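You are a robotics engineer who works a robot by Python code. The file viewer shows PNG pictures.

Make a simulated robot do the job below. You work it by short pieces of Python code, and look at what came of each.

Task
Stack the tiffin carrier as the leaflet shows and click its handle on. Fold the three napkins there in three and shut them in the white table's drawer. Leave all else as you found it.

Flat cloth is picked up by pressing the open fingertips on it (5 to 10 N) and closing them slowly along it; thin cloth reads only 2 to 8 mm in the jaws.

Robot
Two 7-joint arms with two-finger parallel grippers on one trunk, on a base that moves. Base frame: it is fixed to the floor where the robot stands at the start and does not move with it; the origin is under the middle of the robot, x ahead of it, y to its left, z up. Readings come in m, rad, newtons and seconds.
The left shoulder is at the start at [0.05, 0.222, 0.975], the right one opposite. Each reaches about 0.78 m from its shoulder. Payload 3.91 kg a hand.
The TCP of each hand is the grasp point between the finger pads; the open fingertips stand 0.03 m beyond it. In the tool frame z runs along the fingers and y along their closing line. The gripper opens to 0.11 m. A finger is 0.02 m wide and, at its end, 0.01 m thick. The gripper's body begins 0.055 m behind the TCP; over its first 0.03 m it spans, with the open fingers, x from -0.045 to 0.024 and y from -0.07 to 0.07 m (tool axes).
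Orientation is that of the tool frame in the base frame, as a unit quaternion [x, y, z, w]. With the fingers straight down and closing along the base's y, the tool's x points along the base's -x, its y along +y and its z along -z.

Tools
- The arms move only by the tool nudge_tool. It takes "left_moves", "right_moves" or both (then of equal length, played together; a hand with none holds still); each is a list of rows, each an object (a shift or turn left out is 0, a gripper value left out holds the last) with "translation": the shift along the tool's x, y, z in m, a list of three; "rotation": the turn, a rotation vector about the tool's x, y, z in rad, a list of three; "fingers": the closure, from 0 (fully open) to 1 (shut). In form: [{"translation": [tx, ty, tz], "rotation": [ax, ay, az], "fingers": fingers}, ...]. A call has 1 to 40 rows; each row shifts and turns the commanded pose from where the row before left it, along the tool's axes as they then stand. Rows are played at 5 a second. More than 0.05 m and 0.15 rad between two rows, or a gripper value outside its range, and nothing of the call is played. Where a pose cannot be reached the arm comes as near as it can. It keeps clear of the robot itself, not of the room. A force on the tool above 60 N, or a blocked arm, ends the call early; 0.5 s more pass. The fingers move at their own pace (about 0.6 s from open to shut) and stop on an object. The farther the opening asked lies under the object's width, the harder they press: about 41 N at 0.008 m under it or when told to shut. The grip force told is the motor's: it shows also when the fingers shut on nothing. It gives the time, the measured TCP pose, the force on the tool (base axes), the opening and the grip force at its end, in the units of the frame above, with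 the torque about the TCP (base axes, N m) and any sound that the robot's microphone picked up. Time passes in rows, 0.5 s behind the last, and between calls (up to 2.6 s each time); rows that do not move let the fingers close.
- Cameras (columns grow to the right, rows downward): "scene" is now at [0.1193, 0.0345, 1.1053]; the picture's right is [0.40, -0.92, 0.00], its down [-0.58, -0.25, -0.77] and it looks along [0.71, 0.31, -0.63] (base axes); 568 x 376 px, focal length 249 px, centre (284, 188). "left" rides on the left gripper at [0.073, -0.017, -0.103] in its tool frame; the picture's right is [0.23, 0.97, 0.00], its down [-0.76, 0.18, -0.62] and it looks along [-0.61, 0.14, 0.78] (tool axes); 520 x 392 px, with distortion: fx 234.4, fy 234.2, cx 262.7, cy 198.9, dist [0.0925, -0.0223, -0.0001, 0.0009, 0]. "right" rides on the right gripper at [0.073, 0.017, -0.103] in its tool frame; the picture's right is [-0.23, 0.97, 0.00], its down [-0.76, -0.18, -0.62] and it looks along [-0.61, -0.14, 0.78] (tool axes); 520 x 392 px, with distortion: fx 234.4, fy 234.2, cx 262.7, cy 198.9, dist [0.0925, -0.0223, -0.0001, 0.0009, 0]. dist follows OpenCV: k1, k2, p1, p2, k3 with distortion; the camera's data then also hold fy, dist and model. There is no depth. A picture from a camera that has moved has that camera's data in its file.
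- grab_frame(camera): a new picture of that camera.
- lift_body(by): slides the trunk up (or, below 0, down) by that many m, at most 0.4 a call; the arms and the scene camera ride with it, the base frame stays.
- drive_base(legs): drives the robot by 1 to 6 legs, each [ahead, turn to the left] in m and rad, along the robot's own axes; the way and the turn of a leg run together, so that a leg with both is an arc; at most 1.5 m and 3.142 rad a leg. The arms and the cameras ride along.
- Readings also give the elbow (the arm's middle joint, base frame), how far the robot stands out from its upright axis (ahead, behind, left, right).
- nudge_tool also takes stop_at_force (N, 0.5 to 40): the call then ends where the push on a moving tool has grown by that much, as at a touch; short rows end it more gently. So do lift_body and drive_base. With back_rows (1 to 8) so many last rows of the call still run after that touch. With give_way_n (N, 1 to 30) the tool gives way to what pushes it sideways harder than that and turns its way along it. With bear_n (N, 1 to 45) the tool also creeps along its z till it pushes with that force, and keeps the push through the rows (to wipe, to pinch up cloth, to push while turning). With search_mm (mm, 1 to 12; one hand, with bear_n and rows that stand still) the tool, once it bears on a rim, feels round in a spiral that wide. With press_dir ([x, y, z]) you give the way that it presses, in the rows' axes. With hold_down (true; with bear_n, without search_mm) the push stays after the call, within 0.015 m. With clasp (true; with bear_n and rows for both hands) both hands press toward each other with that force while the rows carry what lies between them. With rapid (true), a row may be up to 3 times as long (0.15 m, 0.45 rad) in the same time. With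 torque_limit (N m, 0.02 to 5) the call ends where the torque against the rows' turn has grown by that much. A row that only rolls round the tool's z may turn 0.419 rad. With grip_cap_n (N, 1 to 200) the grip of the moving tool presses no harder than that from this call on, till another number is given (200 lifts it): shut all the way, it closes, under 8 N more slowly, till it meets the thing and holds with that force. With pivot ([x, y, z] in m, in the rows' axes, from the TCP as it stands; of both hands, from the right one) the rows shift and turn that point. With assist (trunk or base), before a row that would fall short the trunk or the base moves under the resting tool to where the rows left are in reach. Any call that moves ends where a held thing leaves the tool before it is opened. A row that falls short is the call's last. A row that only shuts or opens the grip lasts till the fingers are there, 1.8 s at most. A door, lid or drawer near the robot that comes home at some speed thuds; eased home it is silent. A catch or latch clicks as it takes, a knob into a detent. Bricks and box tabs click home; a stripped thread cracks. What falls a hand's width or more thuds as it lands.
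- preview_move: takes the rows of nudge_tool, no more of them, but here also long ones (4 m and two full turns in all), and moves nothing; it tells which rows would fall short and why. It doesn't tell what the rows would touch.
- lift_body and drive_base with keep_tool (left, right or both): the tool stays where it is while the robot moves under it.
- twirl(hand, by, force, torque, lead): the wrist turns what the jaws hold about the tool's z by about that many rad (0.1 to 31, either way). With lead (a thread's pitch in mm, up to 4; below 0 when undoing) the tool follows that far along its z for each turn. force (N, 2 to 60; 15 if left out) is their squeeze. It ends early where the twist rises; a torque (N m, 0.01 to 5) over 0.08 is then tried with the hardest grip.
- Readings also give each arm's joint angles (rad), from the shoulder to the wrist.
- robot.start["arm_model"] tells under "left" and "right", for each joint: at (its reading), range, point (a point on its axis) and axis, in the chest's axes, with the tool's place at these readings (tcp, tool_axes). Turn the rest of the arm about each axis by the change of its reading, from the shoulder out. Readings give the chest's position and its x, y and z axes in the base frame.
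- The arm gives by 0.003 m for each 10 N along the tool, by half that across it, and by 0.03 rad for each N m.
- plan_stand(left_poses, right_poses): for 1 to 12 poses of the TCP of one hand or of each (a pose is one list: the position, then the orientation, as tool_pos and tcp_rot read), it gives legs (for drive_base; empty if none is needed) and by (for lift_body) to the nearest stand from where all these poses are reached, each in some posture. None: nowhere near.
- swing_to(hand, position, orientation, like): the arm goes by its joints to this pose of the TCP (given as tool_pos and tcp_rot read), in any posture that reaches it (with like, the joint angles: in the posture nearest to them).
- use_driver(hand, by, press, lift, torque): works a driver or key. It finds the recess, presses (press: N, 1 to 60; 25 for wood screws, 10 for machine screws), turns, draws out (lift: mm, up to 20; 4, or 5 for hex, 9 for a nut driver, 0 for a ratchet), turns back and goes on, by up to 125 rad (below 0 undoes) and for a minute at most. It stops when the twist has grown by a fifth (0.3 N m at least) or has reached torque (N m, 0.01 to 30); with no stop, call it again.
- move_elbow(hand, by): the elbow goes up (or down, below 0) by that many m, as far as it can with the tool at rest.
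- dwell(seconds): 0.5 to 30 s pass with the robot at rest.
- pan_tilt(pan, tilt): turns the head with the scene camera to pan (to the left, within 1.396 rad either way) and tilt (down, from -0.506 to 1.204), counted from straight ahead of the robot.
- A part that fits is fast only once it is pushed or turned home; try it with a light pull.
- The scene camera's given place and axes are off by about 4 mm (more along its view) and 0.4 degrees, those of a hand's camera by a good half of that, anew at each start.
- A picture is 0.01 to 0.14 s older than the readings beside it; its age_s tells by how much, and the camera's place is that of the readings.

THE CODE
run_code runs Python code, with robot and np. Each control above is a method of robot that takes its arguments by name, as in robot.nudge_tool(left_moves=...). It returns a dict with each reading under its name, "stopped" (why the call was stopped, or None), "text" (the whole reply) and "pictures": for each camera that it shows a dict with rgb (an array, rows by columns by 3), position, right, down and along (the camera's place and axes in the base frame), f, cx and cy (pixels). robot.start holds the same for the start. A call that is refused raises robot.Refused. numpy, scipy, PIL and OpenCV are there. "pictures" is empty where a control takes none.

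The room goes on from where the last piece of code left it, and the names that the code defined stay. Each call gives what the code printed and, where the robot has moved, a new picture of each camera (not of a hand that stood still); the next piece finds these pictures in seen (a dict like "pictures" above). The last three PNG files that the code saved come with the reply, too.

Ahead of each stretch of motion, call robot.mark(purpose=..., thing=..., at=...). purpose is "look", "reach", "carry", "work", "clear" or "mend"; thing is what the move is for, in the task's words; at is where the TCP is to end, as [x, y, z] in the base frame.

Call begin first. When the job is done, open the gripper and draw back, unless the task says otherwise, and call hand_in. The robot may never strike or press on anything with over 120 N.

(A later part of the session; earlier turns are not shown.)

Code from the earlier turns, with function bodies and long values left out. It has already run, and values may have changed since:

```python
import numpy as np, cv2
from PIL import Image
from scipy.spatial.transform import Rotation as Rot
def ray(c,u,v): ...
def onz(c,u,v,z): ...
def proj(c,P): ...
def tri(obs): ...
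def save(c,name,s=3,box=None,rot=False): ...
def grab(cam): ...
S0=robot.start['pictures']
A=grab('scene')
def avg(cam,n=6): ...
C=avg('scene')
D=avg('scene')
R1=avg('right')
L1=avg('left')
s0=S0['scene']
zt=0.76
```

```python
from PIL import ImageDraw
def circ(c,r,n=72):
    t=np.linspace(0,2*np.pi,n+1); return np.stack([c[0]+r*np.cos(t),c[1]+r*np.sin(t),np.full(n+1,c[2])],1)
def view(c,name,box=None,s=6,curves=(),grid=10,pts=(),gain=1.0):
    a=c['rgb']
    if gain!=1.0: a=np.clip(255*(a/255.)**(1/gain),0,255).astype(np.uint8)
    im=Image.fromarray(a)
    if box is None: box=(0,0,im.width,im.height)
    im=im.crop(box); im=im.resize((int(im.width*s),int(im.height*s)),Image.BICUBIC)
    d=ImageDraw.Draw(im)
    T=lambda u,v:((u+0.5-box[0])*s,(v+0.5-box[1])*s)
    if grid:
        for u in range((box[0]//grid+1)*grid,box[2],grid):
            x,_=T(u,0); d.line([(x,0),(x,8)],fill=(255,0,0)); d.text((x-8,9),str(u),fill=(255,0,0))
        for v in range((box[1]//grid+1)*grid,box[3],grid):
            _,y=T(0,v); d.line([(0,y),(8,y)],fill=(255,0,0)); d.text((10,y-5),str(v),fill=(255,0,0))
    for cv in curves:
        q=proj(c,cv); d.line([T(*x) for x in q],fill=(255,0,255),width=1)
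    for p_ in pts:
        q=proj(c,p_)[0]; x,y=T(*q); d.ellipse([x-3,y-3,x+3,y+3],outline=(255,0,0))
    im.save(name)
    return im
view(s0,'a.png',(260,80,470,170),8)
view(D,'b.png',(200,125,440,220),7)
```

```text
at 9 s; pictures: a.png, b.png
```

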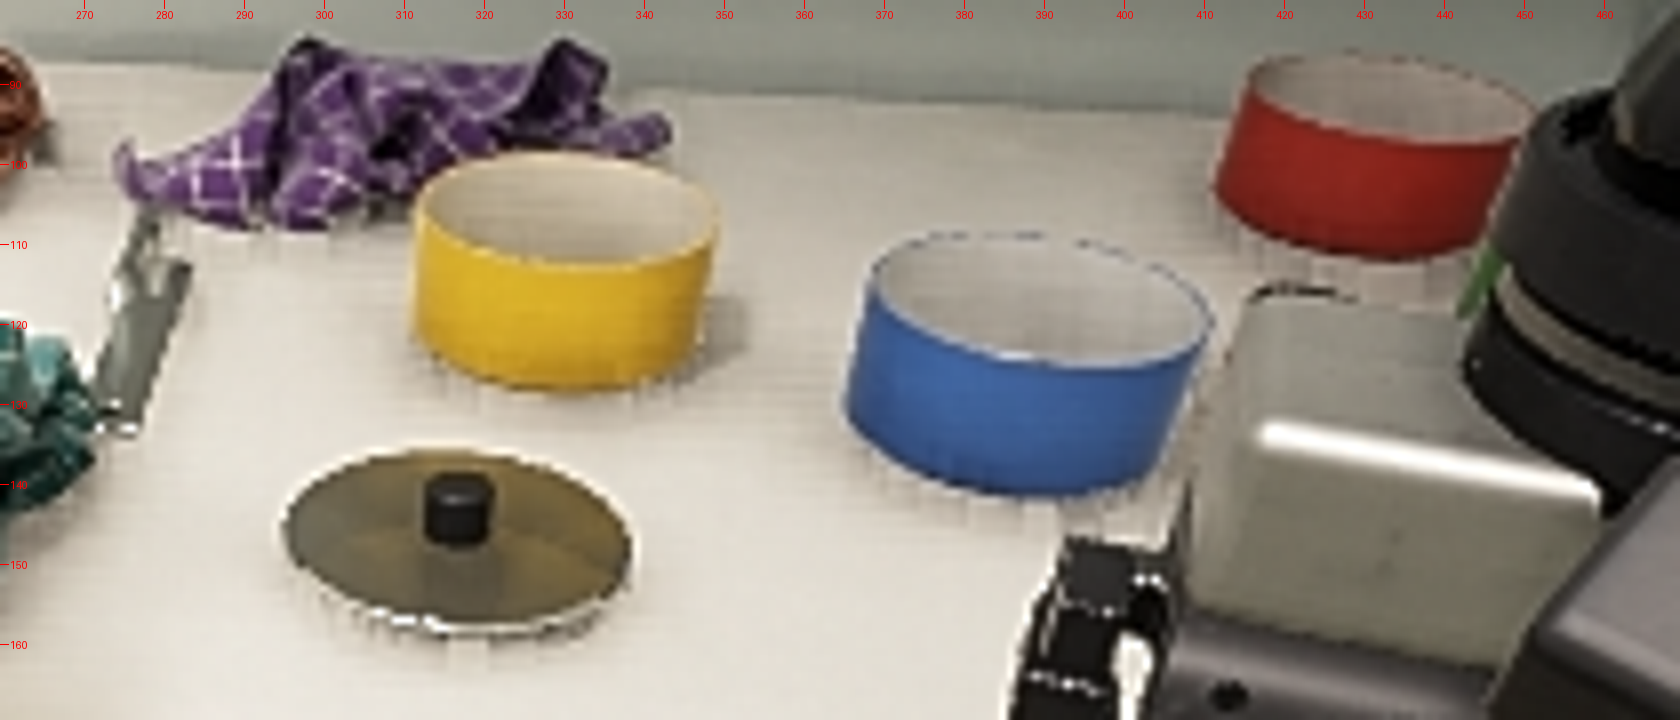

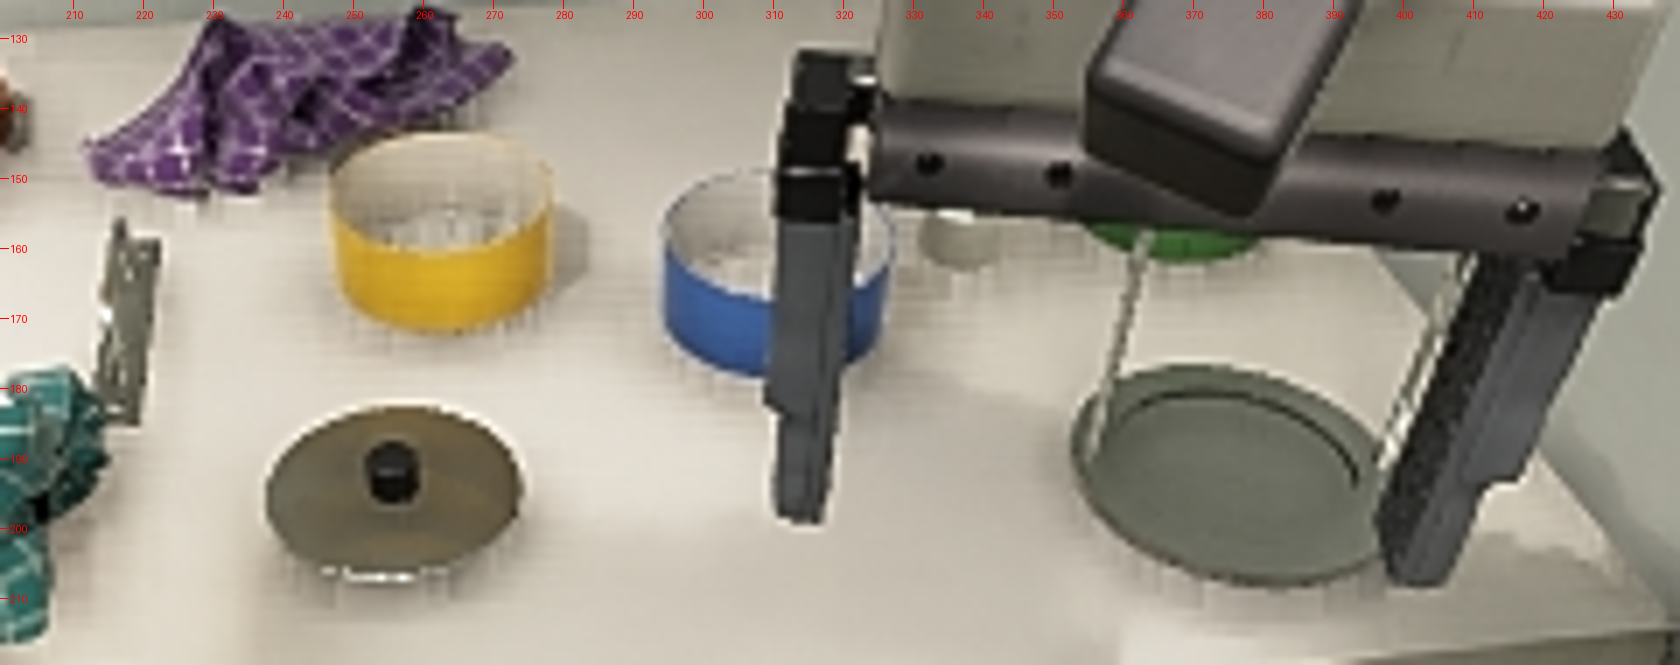

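```python
from scipy.optimize import least_squares
def cdist(c,C3,r,pts):
    q=proj(c,circ(C3,r,360)); out=[]
    for p_ in pts:
        d=np.linalg.norm(q[:-1]-p_,axis=1); i=d.argmin()
        t=q[(i+1)%360]-q[i-1 if i>0 else 359]; t/=np.linalg.norm(t)
        e=np.array(p_)-q[i]; out.append(t[0]*e[1]-t[1]*e[0])
    return out
def fitcirc(obs,x0,z=None,r=None):
    def un(x):
        return [x[0],x[1],x[2] if z is None else z], (x[3] if r is None else r)
    def f(x):
        C3,rr=un(x)
        return np.concatenate([cdist(c,C3,rr,p) for c,p in obs]+[1e-3*(x-np.array(x0))])
    s=least_squares(f,x0,diff_step=1e-4); C3,rr=un(s.x)
    return np.round(C3,4),round(rr,4),round(float(np.sqrt(np.mean(s.fun**2))),2)
def px(box,s,pts): return [(x/s+box[0]-0.5,y/s+box[1]-0.5) for x,y in pts]
b1=(260,80);b2=(200,125)
print('yellow rim',fitcirc([(s0,px(b1,8,[(414,208),(570,153),(718,210),(570,264),(470,248),(660,168)])),(D,px(b2,7,[(330,195),(440,132),(555,190),(440,254)]))],[0.8,0.2,0.83,0.05]))
print('yellow bot',fitcirc([(s0,px(b1,8,[(414,320),(560,394),(703,335),(470,372),(660,375)])),(D,px(b2,7,[(336,275),(440,332),(552,265)]))],[0.8,0.2,0.785,0.05]))
print('blue rim',fitcirc([(s0,px(b1,8,[(866,288),(1010,233),(1215,322),(1080,367),(940,343),(1140,262)])),(D,px(b2,7,[(662,232),(750,172),(893,240),(760,294)]))],[0.8,0.05,0.83,0.05]))
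print('red rim',fitcirc([(s0,px(b1,8,[(1245,80),(1360,52),(1535,108),(1440,143),(1300,122)]))],[1.0,0.0,0.835,0.05],z=0.835))
print('lid',fitcirc([(s0,px(b1,8,[(283,525),(450,450),(634,550),(470,625)])),(D,px(b2,7,[(266,495),(400,405),(524,490),(400,575)]))],[0.66,0.17,0.79,0.05]))
print('frame',fitcirc([(D,px(b2,7,[(1072,450),(1200,365),(1280,585),(1140,545),(1350,420)]))],[0.73,-0.17,0.79,0.07],z=0.79))
zt=0.785
for n,(u,v) in dict(cup=(337,160),green=(368,155),rodL=(355.5,190),rodR=(395.5,192)).items():
    print(n,onz(D,u,v,zt).round(3))
def quat_down(yaw,tilt=0):
    # fingers down, closing along y turned by yaw; tilt>0 leans the fingers ahead
    R0=np.array([[-1,0,0],[0,1,0],[0,0,-1]],float).T
    return Rot.from_euler('z',yaw)*Rot.from_euler('y',-tilt)*Rot.from_matrix(R0)
for tilt in (0,0.4,0.8):
    q=quat_down(0.265,tilt).as_quat().tolist()
    for nm,P in (('frame',[0.73,-0.17,0.9]),('blue',[0.76,0.03,0.83]),('red',[0.98,-0.02,0.83])):
        try: print(tilt,nm,robot.plan_stand(right_poses=[P+q])['text'])
        except Exception as e: print(e)
```

```text
yellow rim (array([0.8398, 0.1975, 0.8287]), np.float64(0.0556), 0.27)
yellow bot (array([0.8429, 0.1977, 0.7805]), np.float64(0.055), 0.22)
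blue rim (array([0.8366, 0.0313, 0.8237]), np.float64(0.0562), 0.26)
red rim (array([-0.2631, -0.103 ,  0.835 ]), np.float64(1.3292), 2.77)
lid (array([0.6742, 0.1833, 0.7821]), np.float64(0.0561), 0.09)
frame (array([ 0.7308, -0.1763,  0.79  ]), np.float64(0.0707), 0.28)
cup [ 0.894 -0.062  0.785]
green [ 0.945 -0.175  0.785]
rodL [ 0.735 -0.116  0.785]
rodR [ 0.744 -0.236  0.785]
0 frame legs: [[0.225, 0.0]]
by: 0.0
0 blue legs: [[0.0, 0.588], [0.2704, 0.0], [0.0, -0.326]]
by: 0.0
0 red legs: [[0.3, 0.0], [0.0, 1.047]]
by: -0.1
0.4 frame legs: [[0.15, 0.0]]
by: 0.0
0.4 blue legs: [[0.0, 0.321], [0.2372, 0.0], [0.0, -0.321]]
by: 0.0
0.4 red legs: [[0.3, 0.0], [0.0, 0.524]]
by: -0.1
0.8 frame legs: [[0.15, 0.0]]
by: 0.0
0.8 blue legs: [[0.0, 0.464], [0.1677, 0.0], [0.0, -0.464]]
by: -0.1
0.8 red legs: [[0.3, 0.0], [0.0, 0.262]]
by: -0.2
at 9 s; pictures: scene
```

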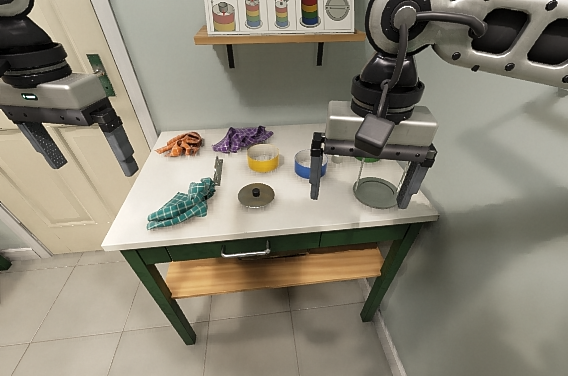

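```python
import time
AM=robot.start['arm_model']
def fk(h,q):
    m=AM[h]; R=np.eye(3); t=np.zeros(3); pts=[];axs=[]
    for i in range(7):
        p=np.array(m['point'][i]); a=np.array(m['axis'][i]); a=a/np.linalg.norm(a)
        pts.append(R@p+t); axs.append(R@a)
        Ri=Rot.from_rotvec(a*(q[i]-m['at'][i])).as_matrix()
        t=t+R@(p-Ri@p); R=R@Ri
    return R@np.array(m['tcp'])+t, R@np.array(m['tool_axes']).T, np.array(pts), np.array(axs)
for h in ('left','right'):
    P,R,pts,_=fk(h,AM[h]['at']); print(np.linalg.norm(pts[3]-pts[1]),np.linalg.norm(pts[5]-pts[3]),np.linalg.norm(P-pts[5]))
    P,R,pts,_=fk(h,[0,0,0,0.035,0,0,0]); print(P,pts.round(3))
robot.mark(purpose="look",thing="room in front of the base",at=[0.4,-0.054,1.07])
r=robot.pan_tilt(pan=0.0,tilt=1.2)
E=avg('scene',3); view(E,'a.png',s=2.5,grid=50)
```

```text
0.2983273705176915 0.28876656662432376 0.1900001315789018
[ 0.06661771  0.22215784 -0.77614171] [[ 0.05   0.158  0.   ]
 [ 0.05   0.222  0.   ]
 [ 0.05   0.222 -0.089]
 [ 0.07   0.222 -0.298]
 [ 0.053  0.222 -0.391]
 [ 0.06   0.222 -0.586]
 [ 0.062  0.222 -0.641]]
0.2983390353272598 0.28875392638023123 0.19000005263157166
[ 0.06674399 -0.22215569 -0.7761398 ] [[ 0.05  -0.158  0.   ]
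 [ 0.05  -0.222  0.   ]
 [ 0.05  -0.222 -0.089]
 [ 0.07  -0.222 -0.298]
 [ 0.053 -0.222 -0.391]
 [ 0.06  -0.222 -0.586]
 [ 0.062 -0.222 -0.641]]
at 10 s; pictures: scene, a.png
```

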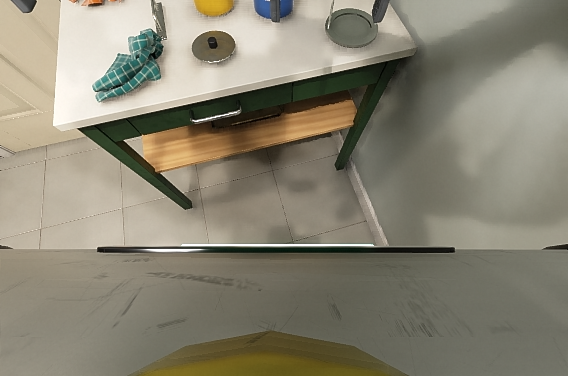

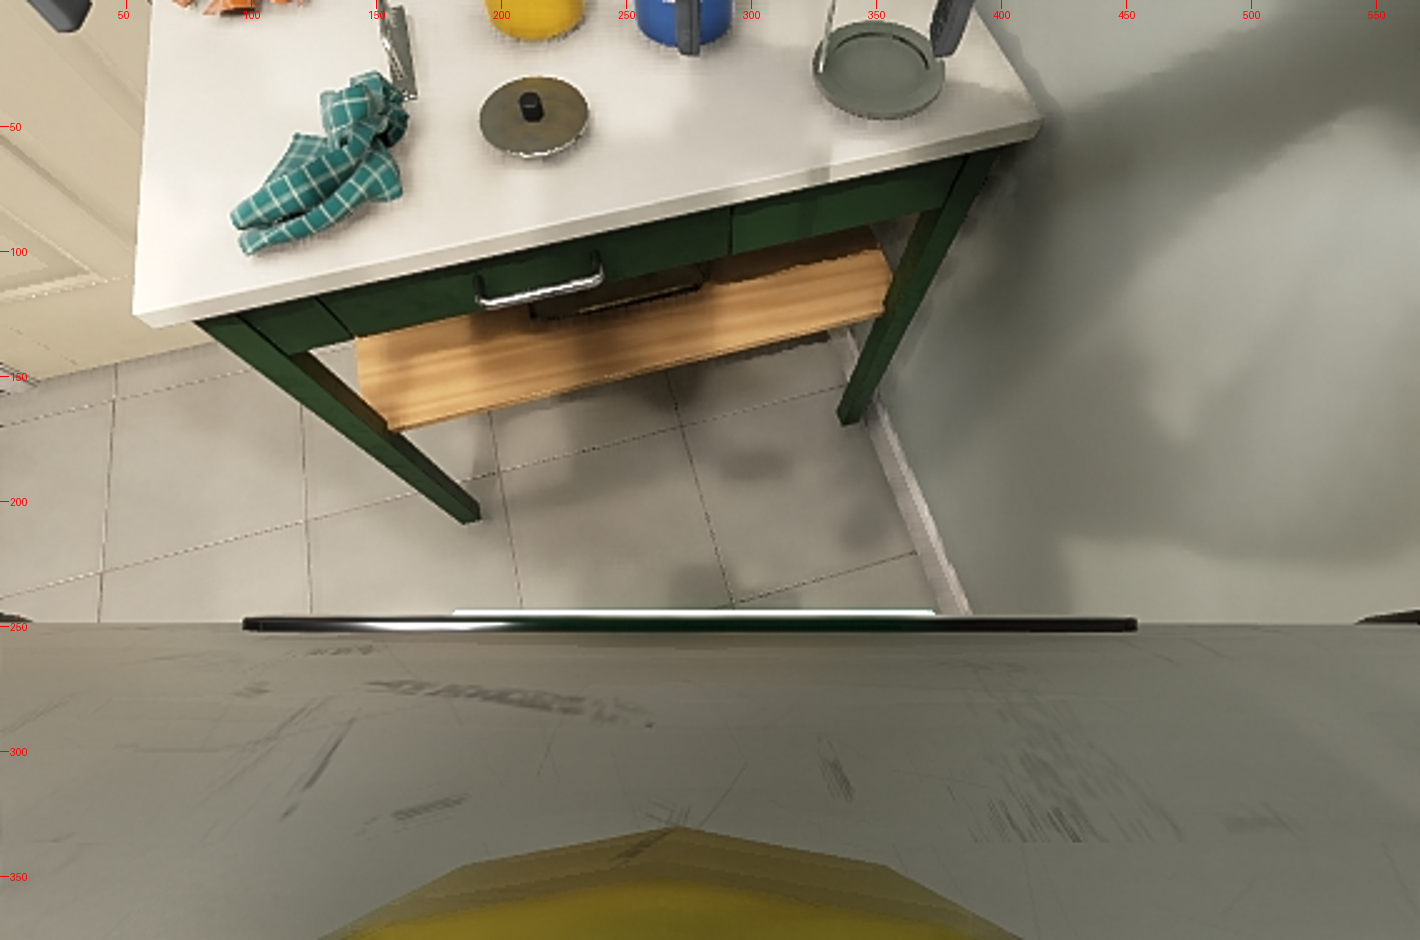

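```python
TH=0.265; FL=np.array([0.427,0.505]); ea=np.array([np.cos(TH),np.sin(TH)]); el=np.array([-np.sin(TH),np.cos(TH)])
def W(a,l,z=0): return np.array([*(FL+a*ea+l*el),z])
def T_(P): d=np.array(P[:2])-FL; return np.array([d@ea,d@el]+([P[2]] if len(P)>2 else []))
def legs_end(legs,s=(0.0018,0.0017,0.001)):
    x,y,h=s
    for a,t in legs:
        if abs(t)<1e-6: x+=a*np.cos(h); y+=a*np.sin(h)
        else:
            x+=a/t*(np.sin(h+t)-np.sin(h)); y+=a/t*(-np.cos(h+t)+np.cos(h))
        h+=t
    return x,y,h
t0=time.time()
for a in (0.35,0.42,0.5,0.56):
  for l in (-0.72,-0.55,-0.3):
    q=quat_down(TH,0).as_quat().tolist()
    try:
        r=robot.plan_stand(right_poses=[W(a,l,0.83).tolist()+q])
        if r.get('legs') is not None:
            e=legs_end(r['legs']); print(a,l,T_(e[:2]).round(3),round(e[2]-TH,2),r['by'])
        else: print(a,l,r['text'])
    except Exception as e: print(a,l,e)
print(time.time()-t0)
```

```text
0.35 -0.72 [-0.253 -0.453] 0.78 0.0
0.35 -0.55 [-0.253 -0.453] 0.78 0.0
0.35 -0.3 [-0.266 -0.216] 0.78 0.0
0.42 -0.72 [-0.253 -0.453] 0.78 -0.1
0.42 -0.55 [-0.253 -0.453] 0.78 -0.1
0.42 -0.3 [-0.266 -0.216] 1.31 -0.1
0.5 -0.72 legs: None
by: None
0.5 -0.55 [-0.253 -0.453] 1.31 -0.1
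0.5 -0.3 [0.272 0.338] -0.26 -0.1
0.56 -0.72 legs: None
by: None
0.56 -0.55 legs: None
by: None
0.56 -0.3 [0.272 0.338] -0.0 -0.1
1.4498496055603027
at 10 s; pictures: scene
```

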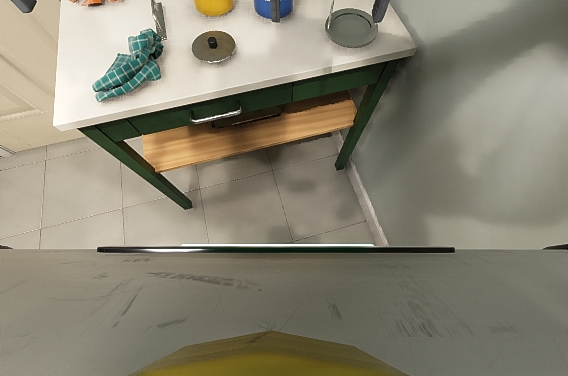

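```python
ST={}
def upd(r,show=True):
    for k,v in r.items():
        if k not in('pictures','text'): ST[k]=v
    if show:
        print('stopped:',r.get('stopped'))
    return r
robot.mark(purpose="reach",thing="tiffin tins",at=[0.65,0.10,1.07])
r=robot.pan_tilt(pan=-0.6,tilt=0.7)
r=upd(robot.drive_base(legs=[[0.288,0.52]])); print(r['text'])
F=avg('scene'); view(F,'a.png',s=3,grid=20)
```

```text
stopped: None
time_s: 14.2
left_tool_pos: [0.4426, 0.5571, 1.0955]
left_tcp_rot: [-0.256, 0.967, 0.0, 0.001]
left_contact_force: [-1.2, 0.0, 0.7]
left_ft_torque: [-0.05, -0.33, -0.03]
left_width: 0.11
left_grasp_force: 0.0
left_joint angles: [-0.389, 2.121, 0.529, 1.881, 2.075, -1.489, 0.541]
left_elbow: [0.154, 0.546, 1.299]
right_tool_pos: [0.6496, 0.2243, 1.0747]
right_tcp_rot: [-0.255, 0.967, 0.0, 0.0]
right_contact_force: [0.4, -0.7, -0.2]
right_ft_torque: [0.1, 0.12, 0.04]
right_width: 0.11
right_grasp_force: 0.1
right_joint angles: [1.831, 0.429, -1.515, 1.759, -1.306, 1.686, -1.789]
right_elbow: [0.715, -0.055, 1.226]
trunk travel left (down, up): [-0.396, 0.087]
robot x, y, heading: [0.2769, 0.0738, 0.514]
stands out: [0.44, 0.29, 0.54, 0.38]
chest position: [0.2753, 0.0734, 1.1538]
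chest axes: [[0.8695, 0.4939, -0.0002], [-0.4939, 0.8695, -0.0002], [0.0, 0.0002, 1.0]]
head pan, tilt: [-0.602, 0.7]
at 14 s; pictures: scene, right, left, a.png
```

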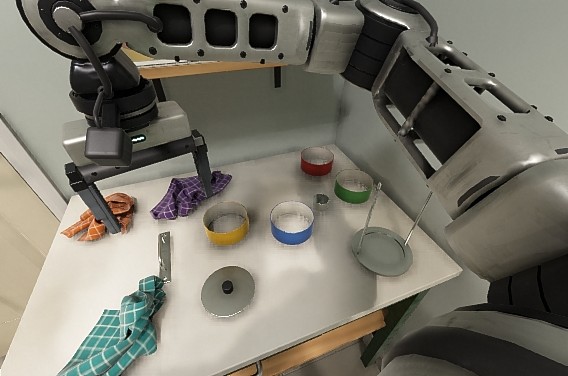

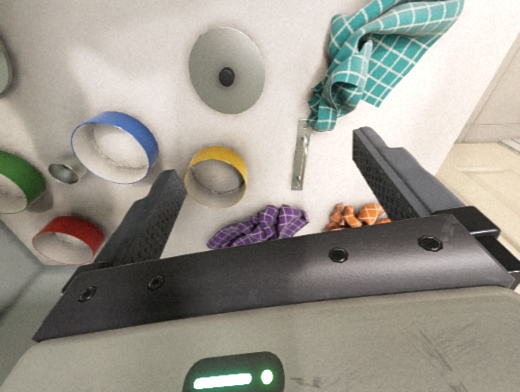

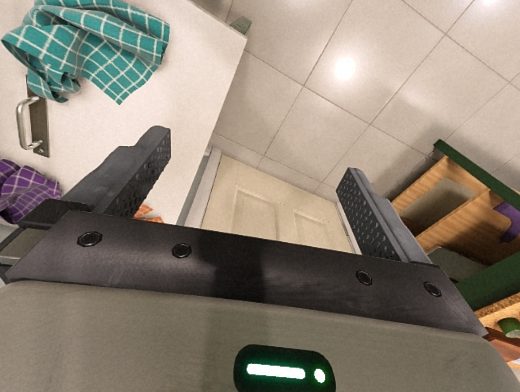

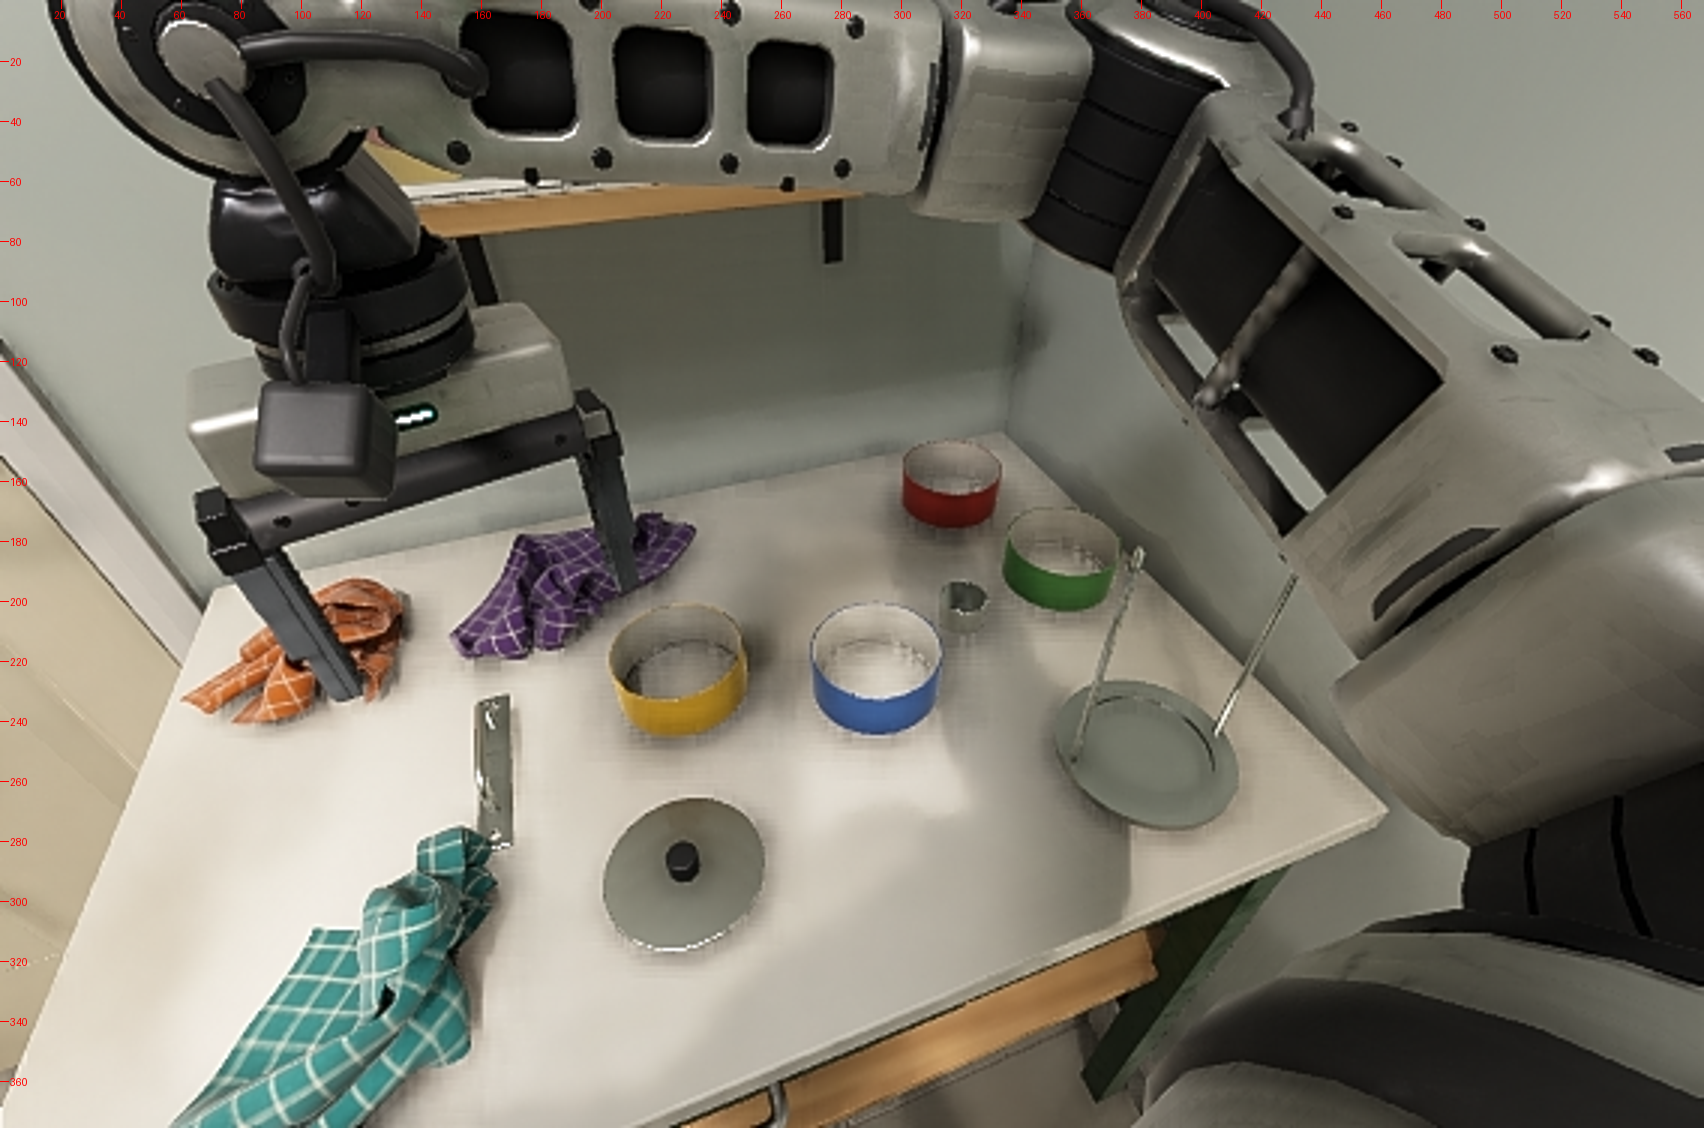

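```python
R2=avg('right'); L2=avg('left')
view(F,'a.png',(260,135,450,285),8)
view(R2,'b.png',(0,10,330,280),5)
view(L2,'c.png',(0,0,180,170),8)
```

```text
at 14 s; pictures: a.png, b.png, c.png
```

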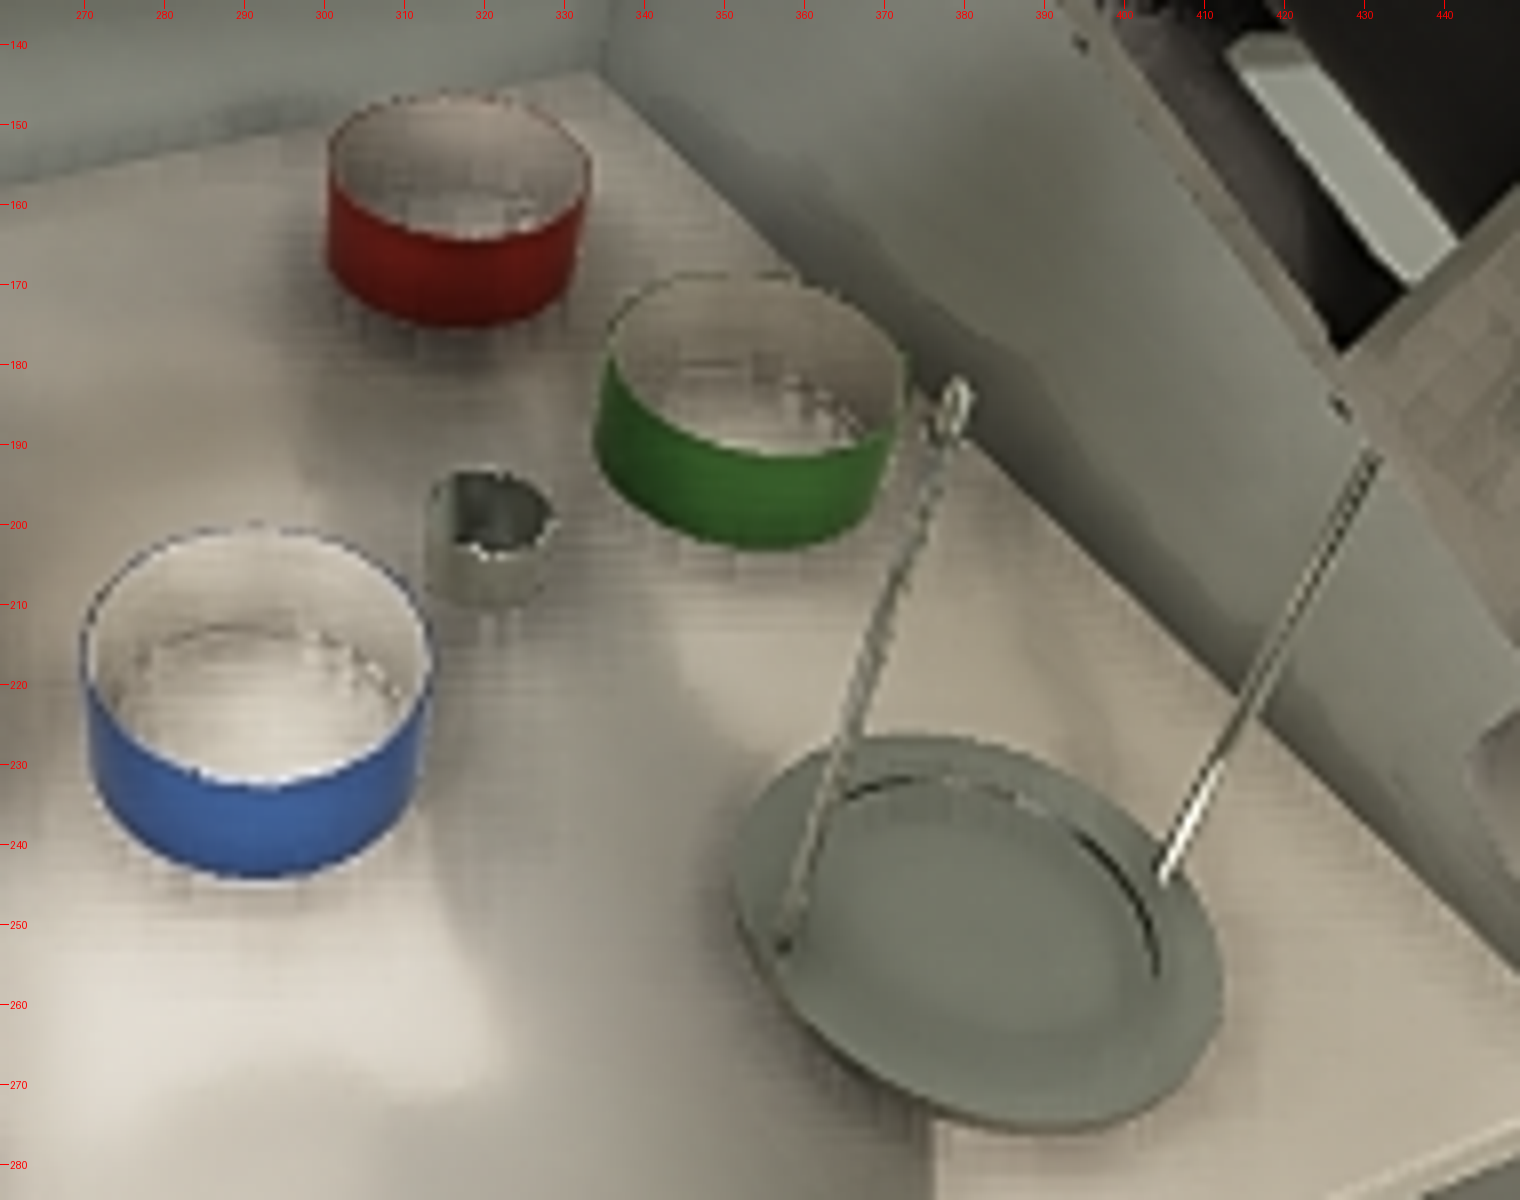

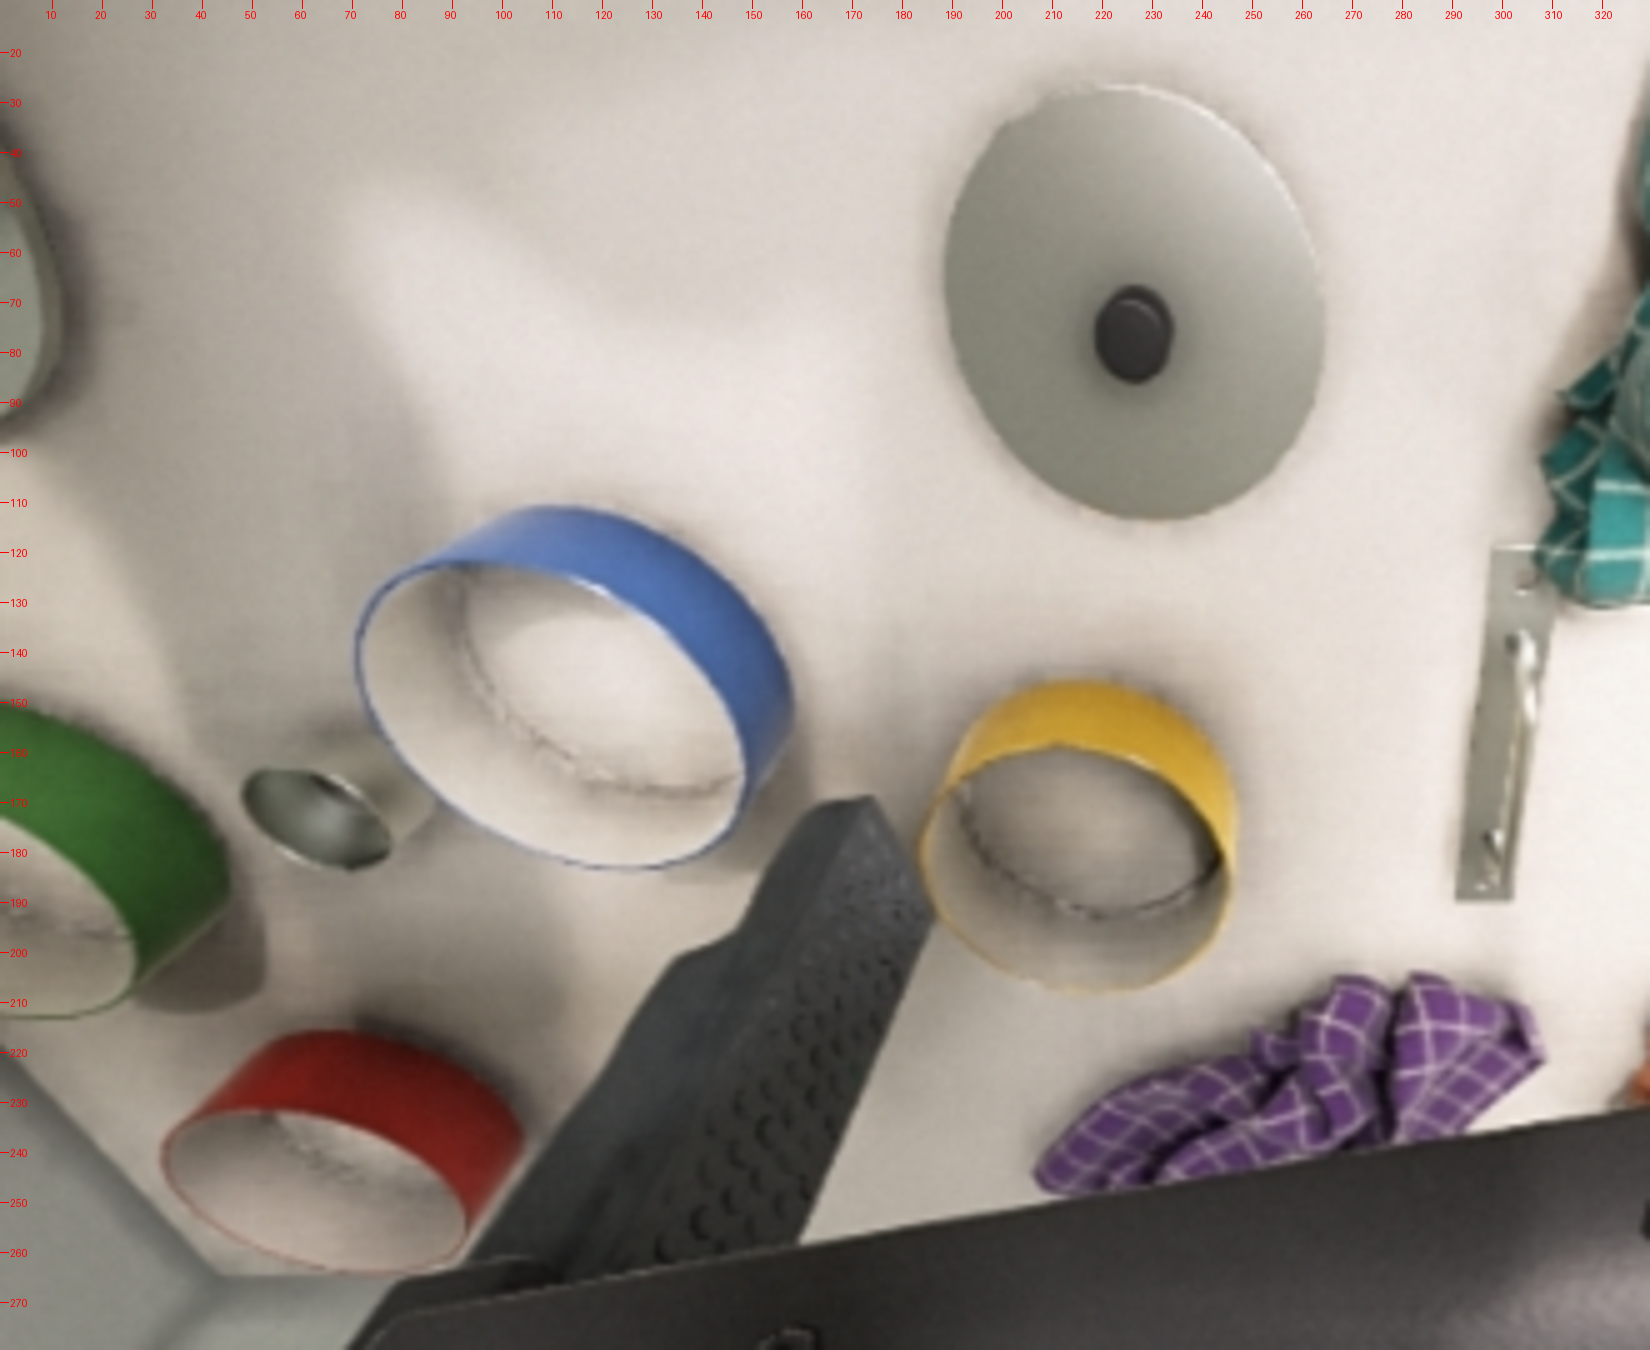

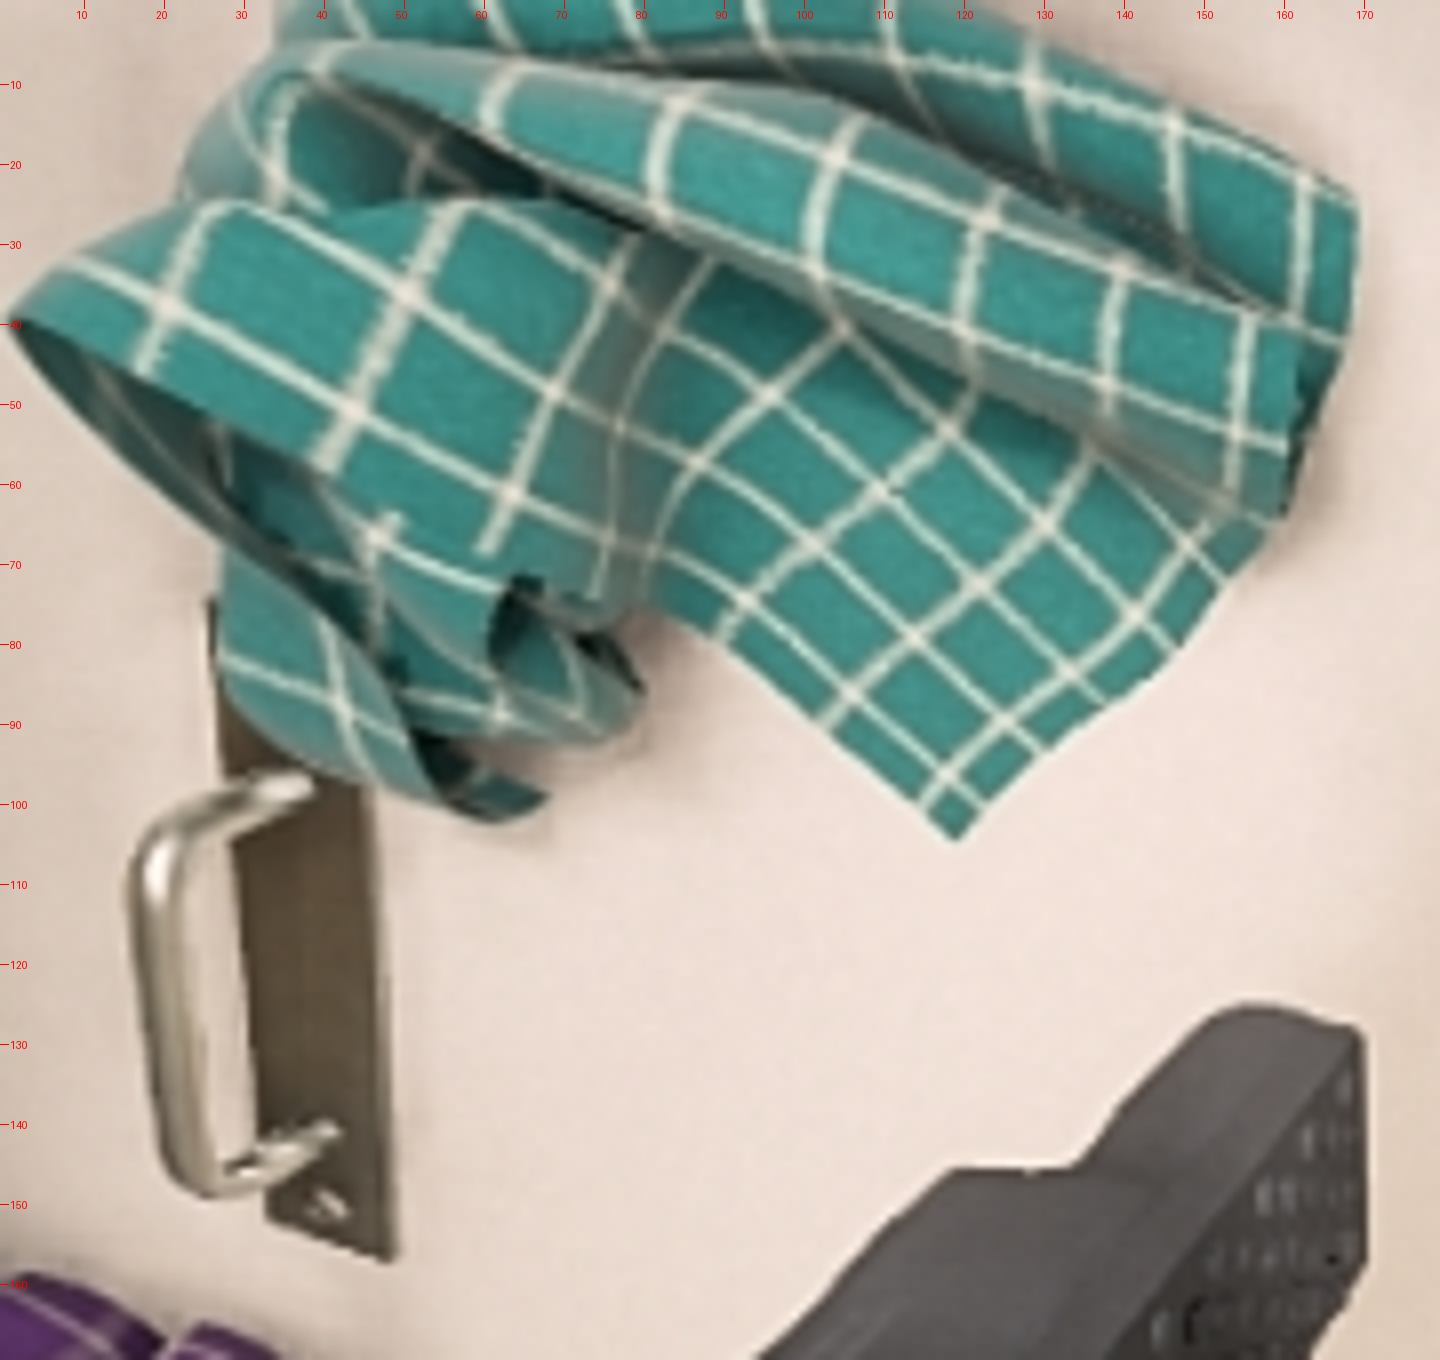

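```python
bF=(260,135);bR=(0,10)
blF=(F,px(bF,8,[(84,650),(260,524),(434,655),(260,786),(135,565),(385,565),(130,745),(385,748)]))
blR=(R2,px(bR,5,[(357,655),(460,564),(600,593),(745,780),(630,868),(450,810),(700,670),(390,590)]))
print('blue',fitcirc([blF,blR],[0.835,0.03,0.825,0.055]))
print('blue bot',fitcirc([(F,px(bF,8,[(255,881),(130,825),(385,820),(92,740)])),(R2,px(bR,5,[(560,505),(680,548),(792,700),(750,610)]))],[0.835,0.03,0.78,0.055]))
rdF=(F,px(bF,8,[(328,168),(450,95),(592,170),(470,241),(370,218),(560,220)]))
rdR=(R2,px(bR,5,[(163,1160),(260,1110),(400,1145),(467,1225),(370,1273),(230,1232)]))
print('red',fitcirc([rdF,rdR],[1.06,-0.08,0.825,0.055]))
grF=(F,px(bF,8,[(607,352),(735,273),(905,375),(790,458),(670,428),(850,302)]))
grR=(R2,px(bR,5,[(5,815),(80,868),(136,965),(50,1018)]))
print('green',fitcirc([grF,grR],[0.95,-0.17,0.825,0.055]))
cpF=(F,px(bF,8,[(430,508),(490,469),(556,515),(495,555)]))
cpR=(R2,px(bR,5,[(243,800),(290,768),(392,840),(345,870),(360,795),(280,848)]))
print('cup',fitcirc([cpF,cpR],[0.9,-0.06,0.81,0.02]))
print('lid',fitcirc([(F,px((0,0),3,[(604,885),(700,798),(765,860),(672,951)])),(R2,px(bR,5,[(945,275),(1115,86),(1325,320),(1155,520),(1000,130),(1000,440)]))],[0.674,0.183,0.785,0.055]))
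print('yellow',fitcirc([(F,px((0,0),3,[(610,655),(685,604),(748,648),(672,701)])),(R2,px(bR,5,[(922,860),(1060,744),(1232,880),(1095,993)]))],[0.84,0.197,0.825,0.055]))
frF=(F,px(bF,8,[(735,875),(905,735),(1222,990),(1050,1130),(1100,810),(830,1040)]))
frD=(D,px(b2,7,[(1072,450),(1200,365),(1280,585),(1140,545),(1350,420)]))
print('frame',fitcirc([frF,frD],[0.74,-0.18,0.785,0.07]))
print('rodL foot',tri([(F,*px(bF,8,[(783,948)])[0]),(D,*px(b2,7,[(1092,460)])[0])]))
print('rodR foot',tri([(F,*px(bF,8,[(1162,882)])[0]),(D,*px(b2,7,[(1380,468)])[0])]))
for z in (0.95,0.97,0.99): print('rodL top',onz(F,*px(bF,8,[(958,385)])[0],z))
print('table corners',[tri(o) for o in ([(F,462,270),(D,438.5,215.5)],[(F,71.5,196),(D,161.5,131.5),(s0,227,86)],[(L2,247,39),(D,101.5,246),(s0,147.3,166),(L1,351,122)])], tri([(F,333.5,143.7),(R2,43,264.3)]))
```

```text
blue (array([0.8169, 0.029 , 0.8418]), np.float64(0.0528), 0.89)
blue bot (array([0.8136, 0.0302, 0.8021]), np.float64(0.0519), 0.72)
red (array([ 1.0697, -0.0781,  0.8466]), np.float64(0.0524), 0.41)
green (array([ 0.9305, -0.156 ,  0.8518]), np.float64(0.0521), 0.51)
cup (array([ 0.8884, -0.0581,  0.8259]), np.float64(0.021), 0.47)
lid (array([0.6637, 0.175 , 0.7967]), np.float64(0.0541), 0.92)
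yellow (array([0.8298, 0.1899, 0.8386]), np.float64(0.054), 0.48)
frame (array([ 0.7406, -0.1787,  0.782 ]), np.float64(0.0703), 0.46)
rodL foot (array([ 0.72971409, -0.1154759 ,  0.78846027]), [array([-0.1,  0. ]), array([ 0.1, -0. ])])
rodR foot (array([ 0.74454929, -0.23878137,  0.78695435]), [array([ 0.1, -0.1]), array([-0.1,  0. ])])
rodL top [ 0.79020854 -0.1510937   0.95      ]
rodL top [ 0.76649297 -0.13684701  0.97      ]
rodL top [ 0.7427774  -0.12260032  0.99      ]
table corners [(array([ 0.67533374, -0.34563906,  0.77110589]), [array([-0.5,  0.4]), array([ 0.5, -0.3])]), (array([1.01203672, 0.68182745, 0.77746028]), [array([-0.4, -0.2]), array([0.2, 0.3]), array([ 0.1, -0.1])]), (array([0.43023951, 0.51141692, 0.78097638]), [array([-0.9, -1.7]), array([ 0.5, -0.2]), array([0.4, 0.6]), array([2.2, 0.8])])] (array([ 1.21448657, -0.17350636,  0.80007705]), [array([ 0. , -0.3]), array([ 0.2, -0.4])])
at 14 s; pictures: none, as the robot has not moved
```

```python
from scipy.spatial.transform import Slerp
def onl(c,u,v,l):
    o,d=ray(c,u,v); t=(l-T_(o)[1])/(d[:2]@el); return T_(o+t*d)
print('rail mount',onl(A,436,8,-0.93),onl(A,402,0,-0.87))
def pose(h): return np.array(ST[h+'_tool_pos'],float),Rot.from_quat(ST[h+'_tcp_rot'])
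def path_samples(P0,R0,wps,step=0.04,rstep=0.13,blend=0.05,n=None,ease=True):
    # wps: list of (pos,Rot or None); returns smooth list of (pos,Rot)
    Ps=[np.array(P0,float)];Rs=[R0]
    for w in wps:
        Ps.append(np.array(w[0],float) if w[0] is not None else Ps[-1]); Rs.append(w[1] if w[1] is not None else Rs[-1])
    L=[max(np.linalg.norm(Ps[i+1]-Ps[i])/step,(Rs[i].inv()*Rs[i+1]).magnitude()/rstep,1e-6) for i in range(len(wps))]
    s=np.concatenate([[0],np.cumsum(L)]); tot=s[-1]
    sl=Slerp(s,Rot.concatenate(Rs)); Ps=np.array(Ps)
    def pos(t):
        p=np.array([np.interp(t,s,Ps[:,k]) for k in range(3)])
        for i in range(1,len(s)-1):
            b=min(blend/step,L[i-1]/2,L[i]/2)
            if b>1e-4 and abs(t-s[i])<b:
                u=(t-s[i]+b)/(2*b); a0=Ps[i]-(Ps[i]-Ps[i-1])*b/L[i-1]; a1=Ps[i]+(Ps[i+1]-Ps[i])*b/L[i]
                p=(1-u)**2*a0+2*u*(1-u)*Ps[i]+u*u*a1
        return p
    if n is None: n=int(np.ceil(tot))+(1 if ease and tot>1.5 else 0)
    n=max(n,1)
    w=np.ones(n)
    if ease and n>2 and n>=tot+0.99: w[0]=w[-1]=0.5
    ts=np.cumsum(w)/w.sum()*tot
    ts[-1]=tot
    return [(pos(t),sl(min(t,tot))) for t in ts],ts,s
def to_rows(P0,R0,samples,fing=None):
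    rows=[];P,R=np.array(P0),R0
    for i,(p,r_) in enumerate(samples):
        row={'translation':R.inv().apply(p-P).round(6).tolist(),'rotation':(R.inv()*r_).as_rotvec().round(6).tolist()}
        if fing is not None and fing[i] is not None: row['fingers']=float(np.clip(fing[i],0,1))
        rows.append(row);P,R=p,r_
    return rows
def clo(w): return 1-w/0.11
def plan(h,wps,width=None,wat=0.0,start=None,**kw):
    P0,R0=start if start else pose(h)
    sm,ts,s=path_samples(P0,R0,wps,**kw)
    f=None
    if width is not None: f=[clo(width) if t>=wat*s[-1]-1e-9 else None for t in ts]
    return to_rows(P0,R0,sm,f)
def brief(r,hs=('left','right')):
    upd(r,False)
    print('t',r.get('time_s'),'stopped:',r.get('stopped'))
    for h in hs:
        P,R=pose(h)
        print(' ',h,'pos',P.round(4),'T',T_(P).round(3),'z-axis',R.apply([0,0,1]).round(3),'yaw',round(float(np.arctan2(*R.apply([0,1,0])[[1,0]])-np.pi/2),3),'F',r[h+'_contact_force'],'M',r[h+'_ft_torque'],'w',r[h+'_width'],'g',r[h+'_grasp_force'],'\n     elbowT',T_(r[h+'_elbow']).round(3),'q',r[h+'_joint angles'])
    known=('time_s','left_','right_','trunk travel','robot x','stands out','chest ','head pan')
    ex=[x for x in r['text'].split('\n') if not x.startswith(known)]
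    if ex: print('  >>',' | '.join(ex))
    return r
def go(h,wps,width=None,wat=0.0,step=0.04,rstep=0.13,blend=0.05,n=None,ease=True,tail=0,**opt):
    rows=plan(h,wps,width,wat,step=step,rstep=rstep,blend=blend,n=n,ease=ease)+[{} for _ in range(tail)]
    assert len(rows)<=40,len(rows)
    return brief(robot.nudge_tool(**{h+'_moves':rows},**opt),(h,))
def prev(h,wps,**kw):
    rows=plan(h,wps,**kw)
    r=robot.preview_move(**{h+'_moves':rows}); print(len(rows),r['text']); return r
def dirv(a): return np.array([np.cos(a),np.sin(a),0])
def pinchR(az): return quat_down(az-np.pi/2)   # tool y along direction az
FC=np.array([0.739,-0.178,0.78])
azF=0.119+0.17
blue=np.array([0.828,0.03,0.828]); azB=0.1
r=prev('right',[(blue-0.055*dirv(azB)+[0,0,0.1],pinchR(azB)),(blue-0.055*dirv(azB)+[0,0,0.0],None),(blue-0.055*dirv(azB)+[0,0,0.05],None),(FC-0.15*dirv(azF)+[0,0,0.08],pinchR(azF)),(FC-0.055*dirv(azF)+[0,0,0.06],None)])
print(r.keys())
```

```text
rail mount [-0.04597201 -0.93        1.15916795] [-0.01793235 -0.87        1.17079445]
31 every row is in reach
dict_keys(['stopped', 'text', 'every row is in reach', 'pictures'])
at 14 s; pictures: scene
```

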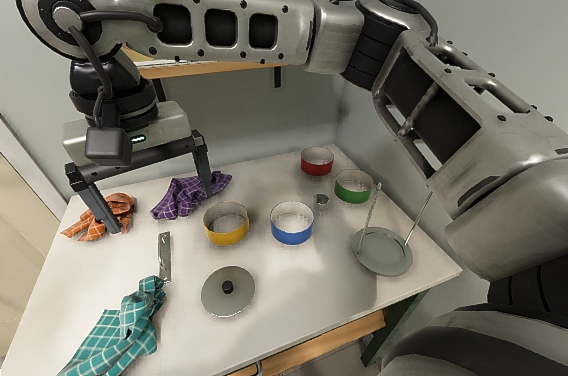

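```python
robot.mark(purpose="look",thing="room for the right elbow",at=[0.65,0.224,1.075])
r=robot.pan_tilt(pan=-1.39,tilt=0.25)
G=avg('scene',3); view(G,'a.png',s=2.5,grid=20)
```

```text
at 16 s; pictures: scene, a.png
```

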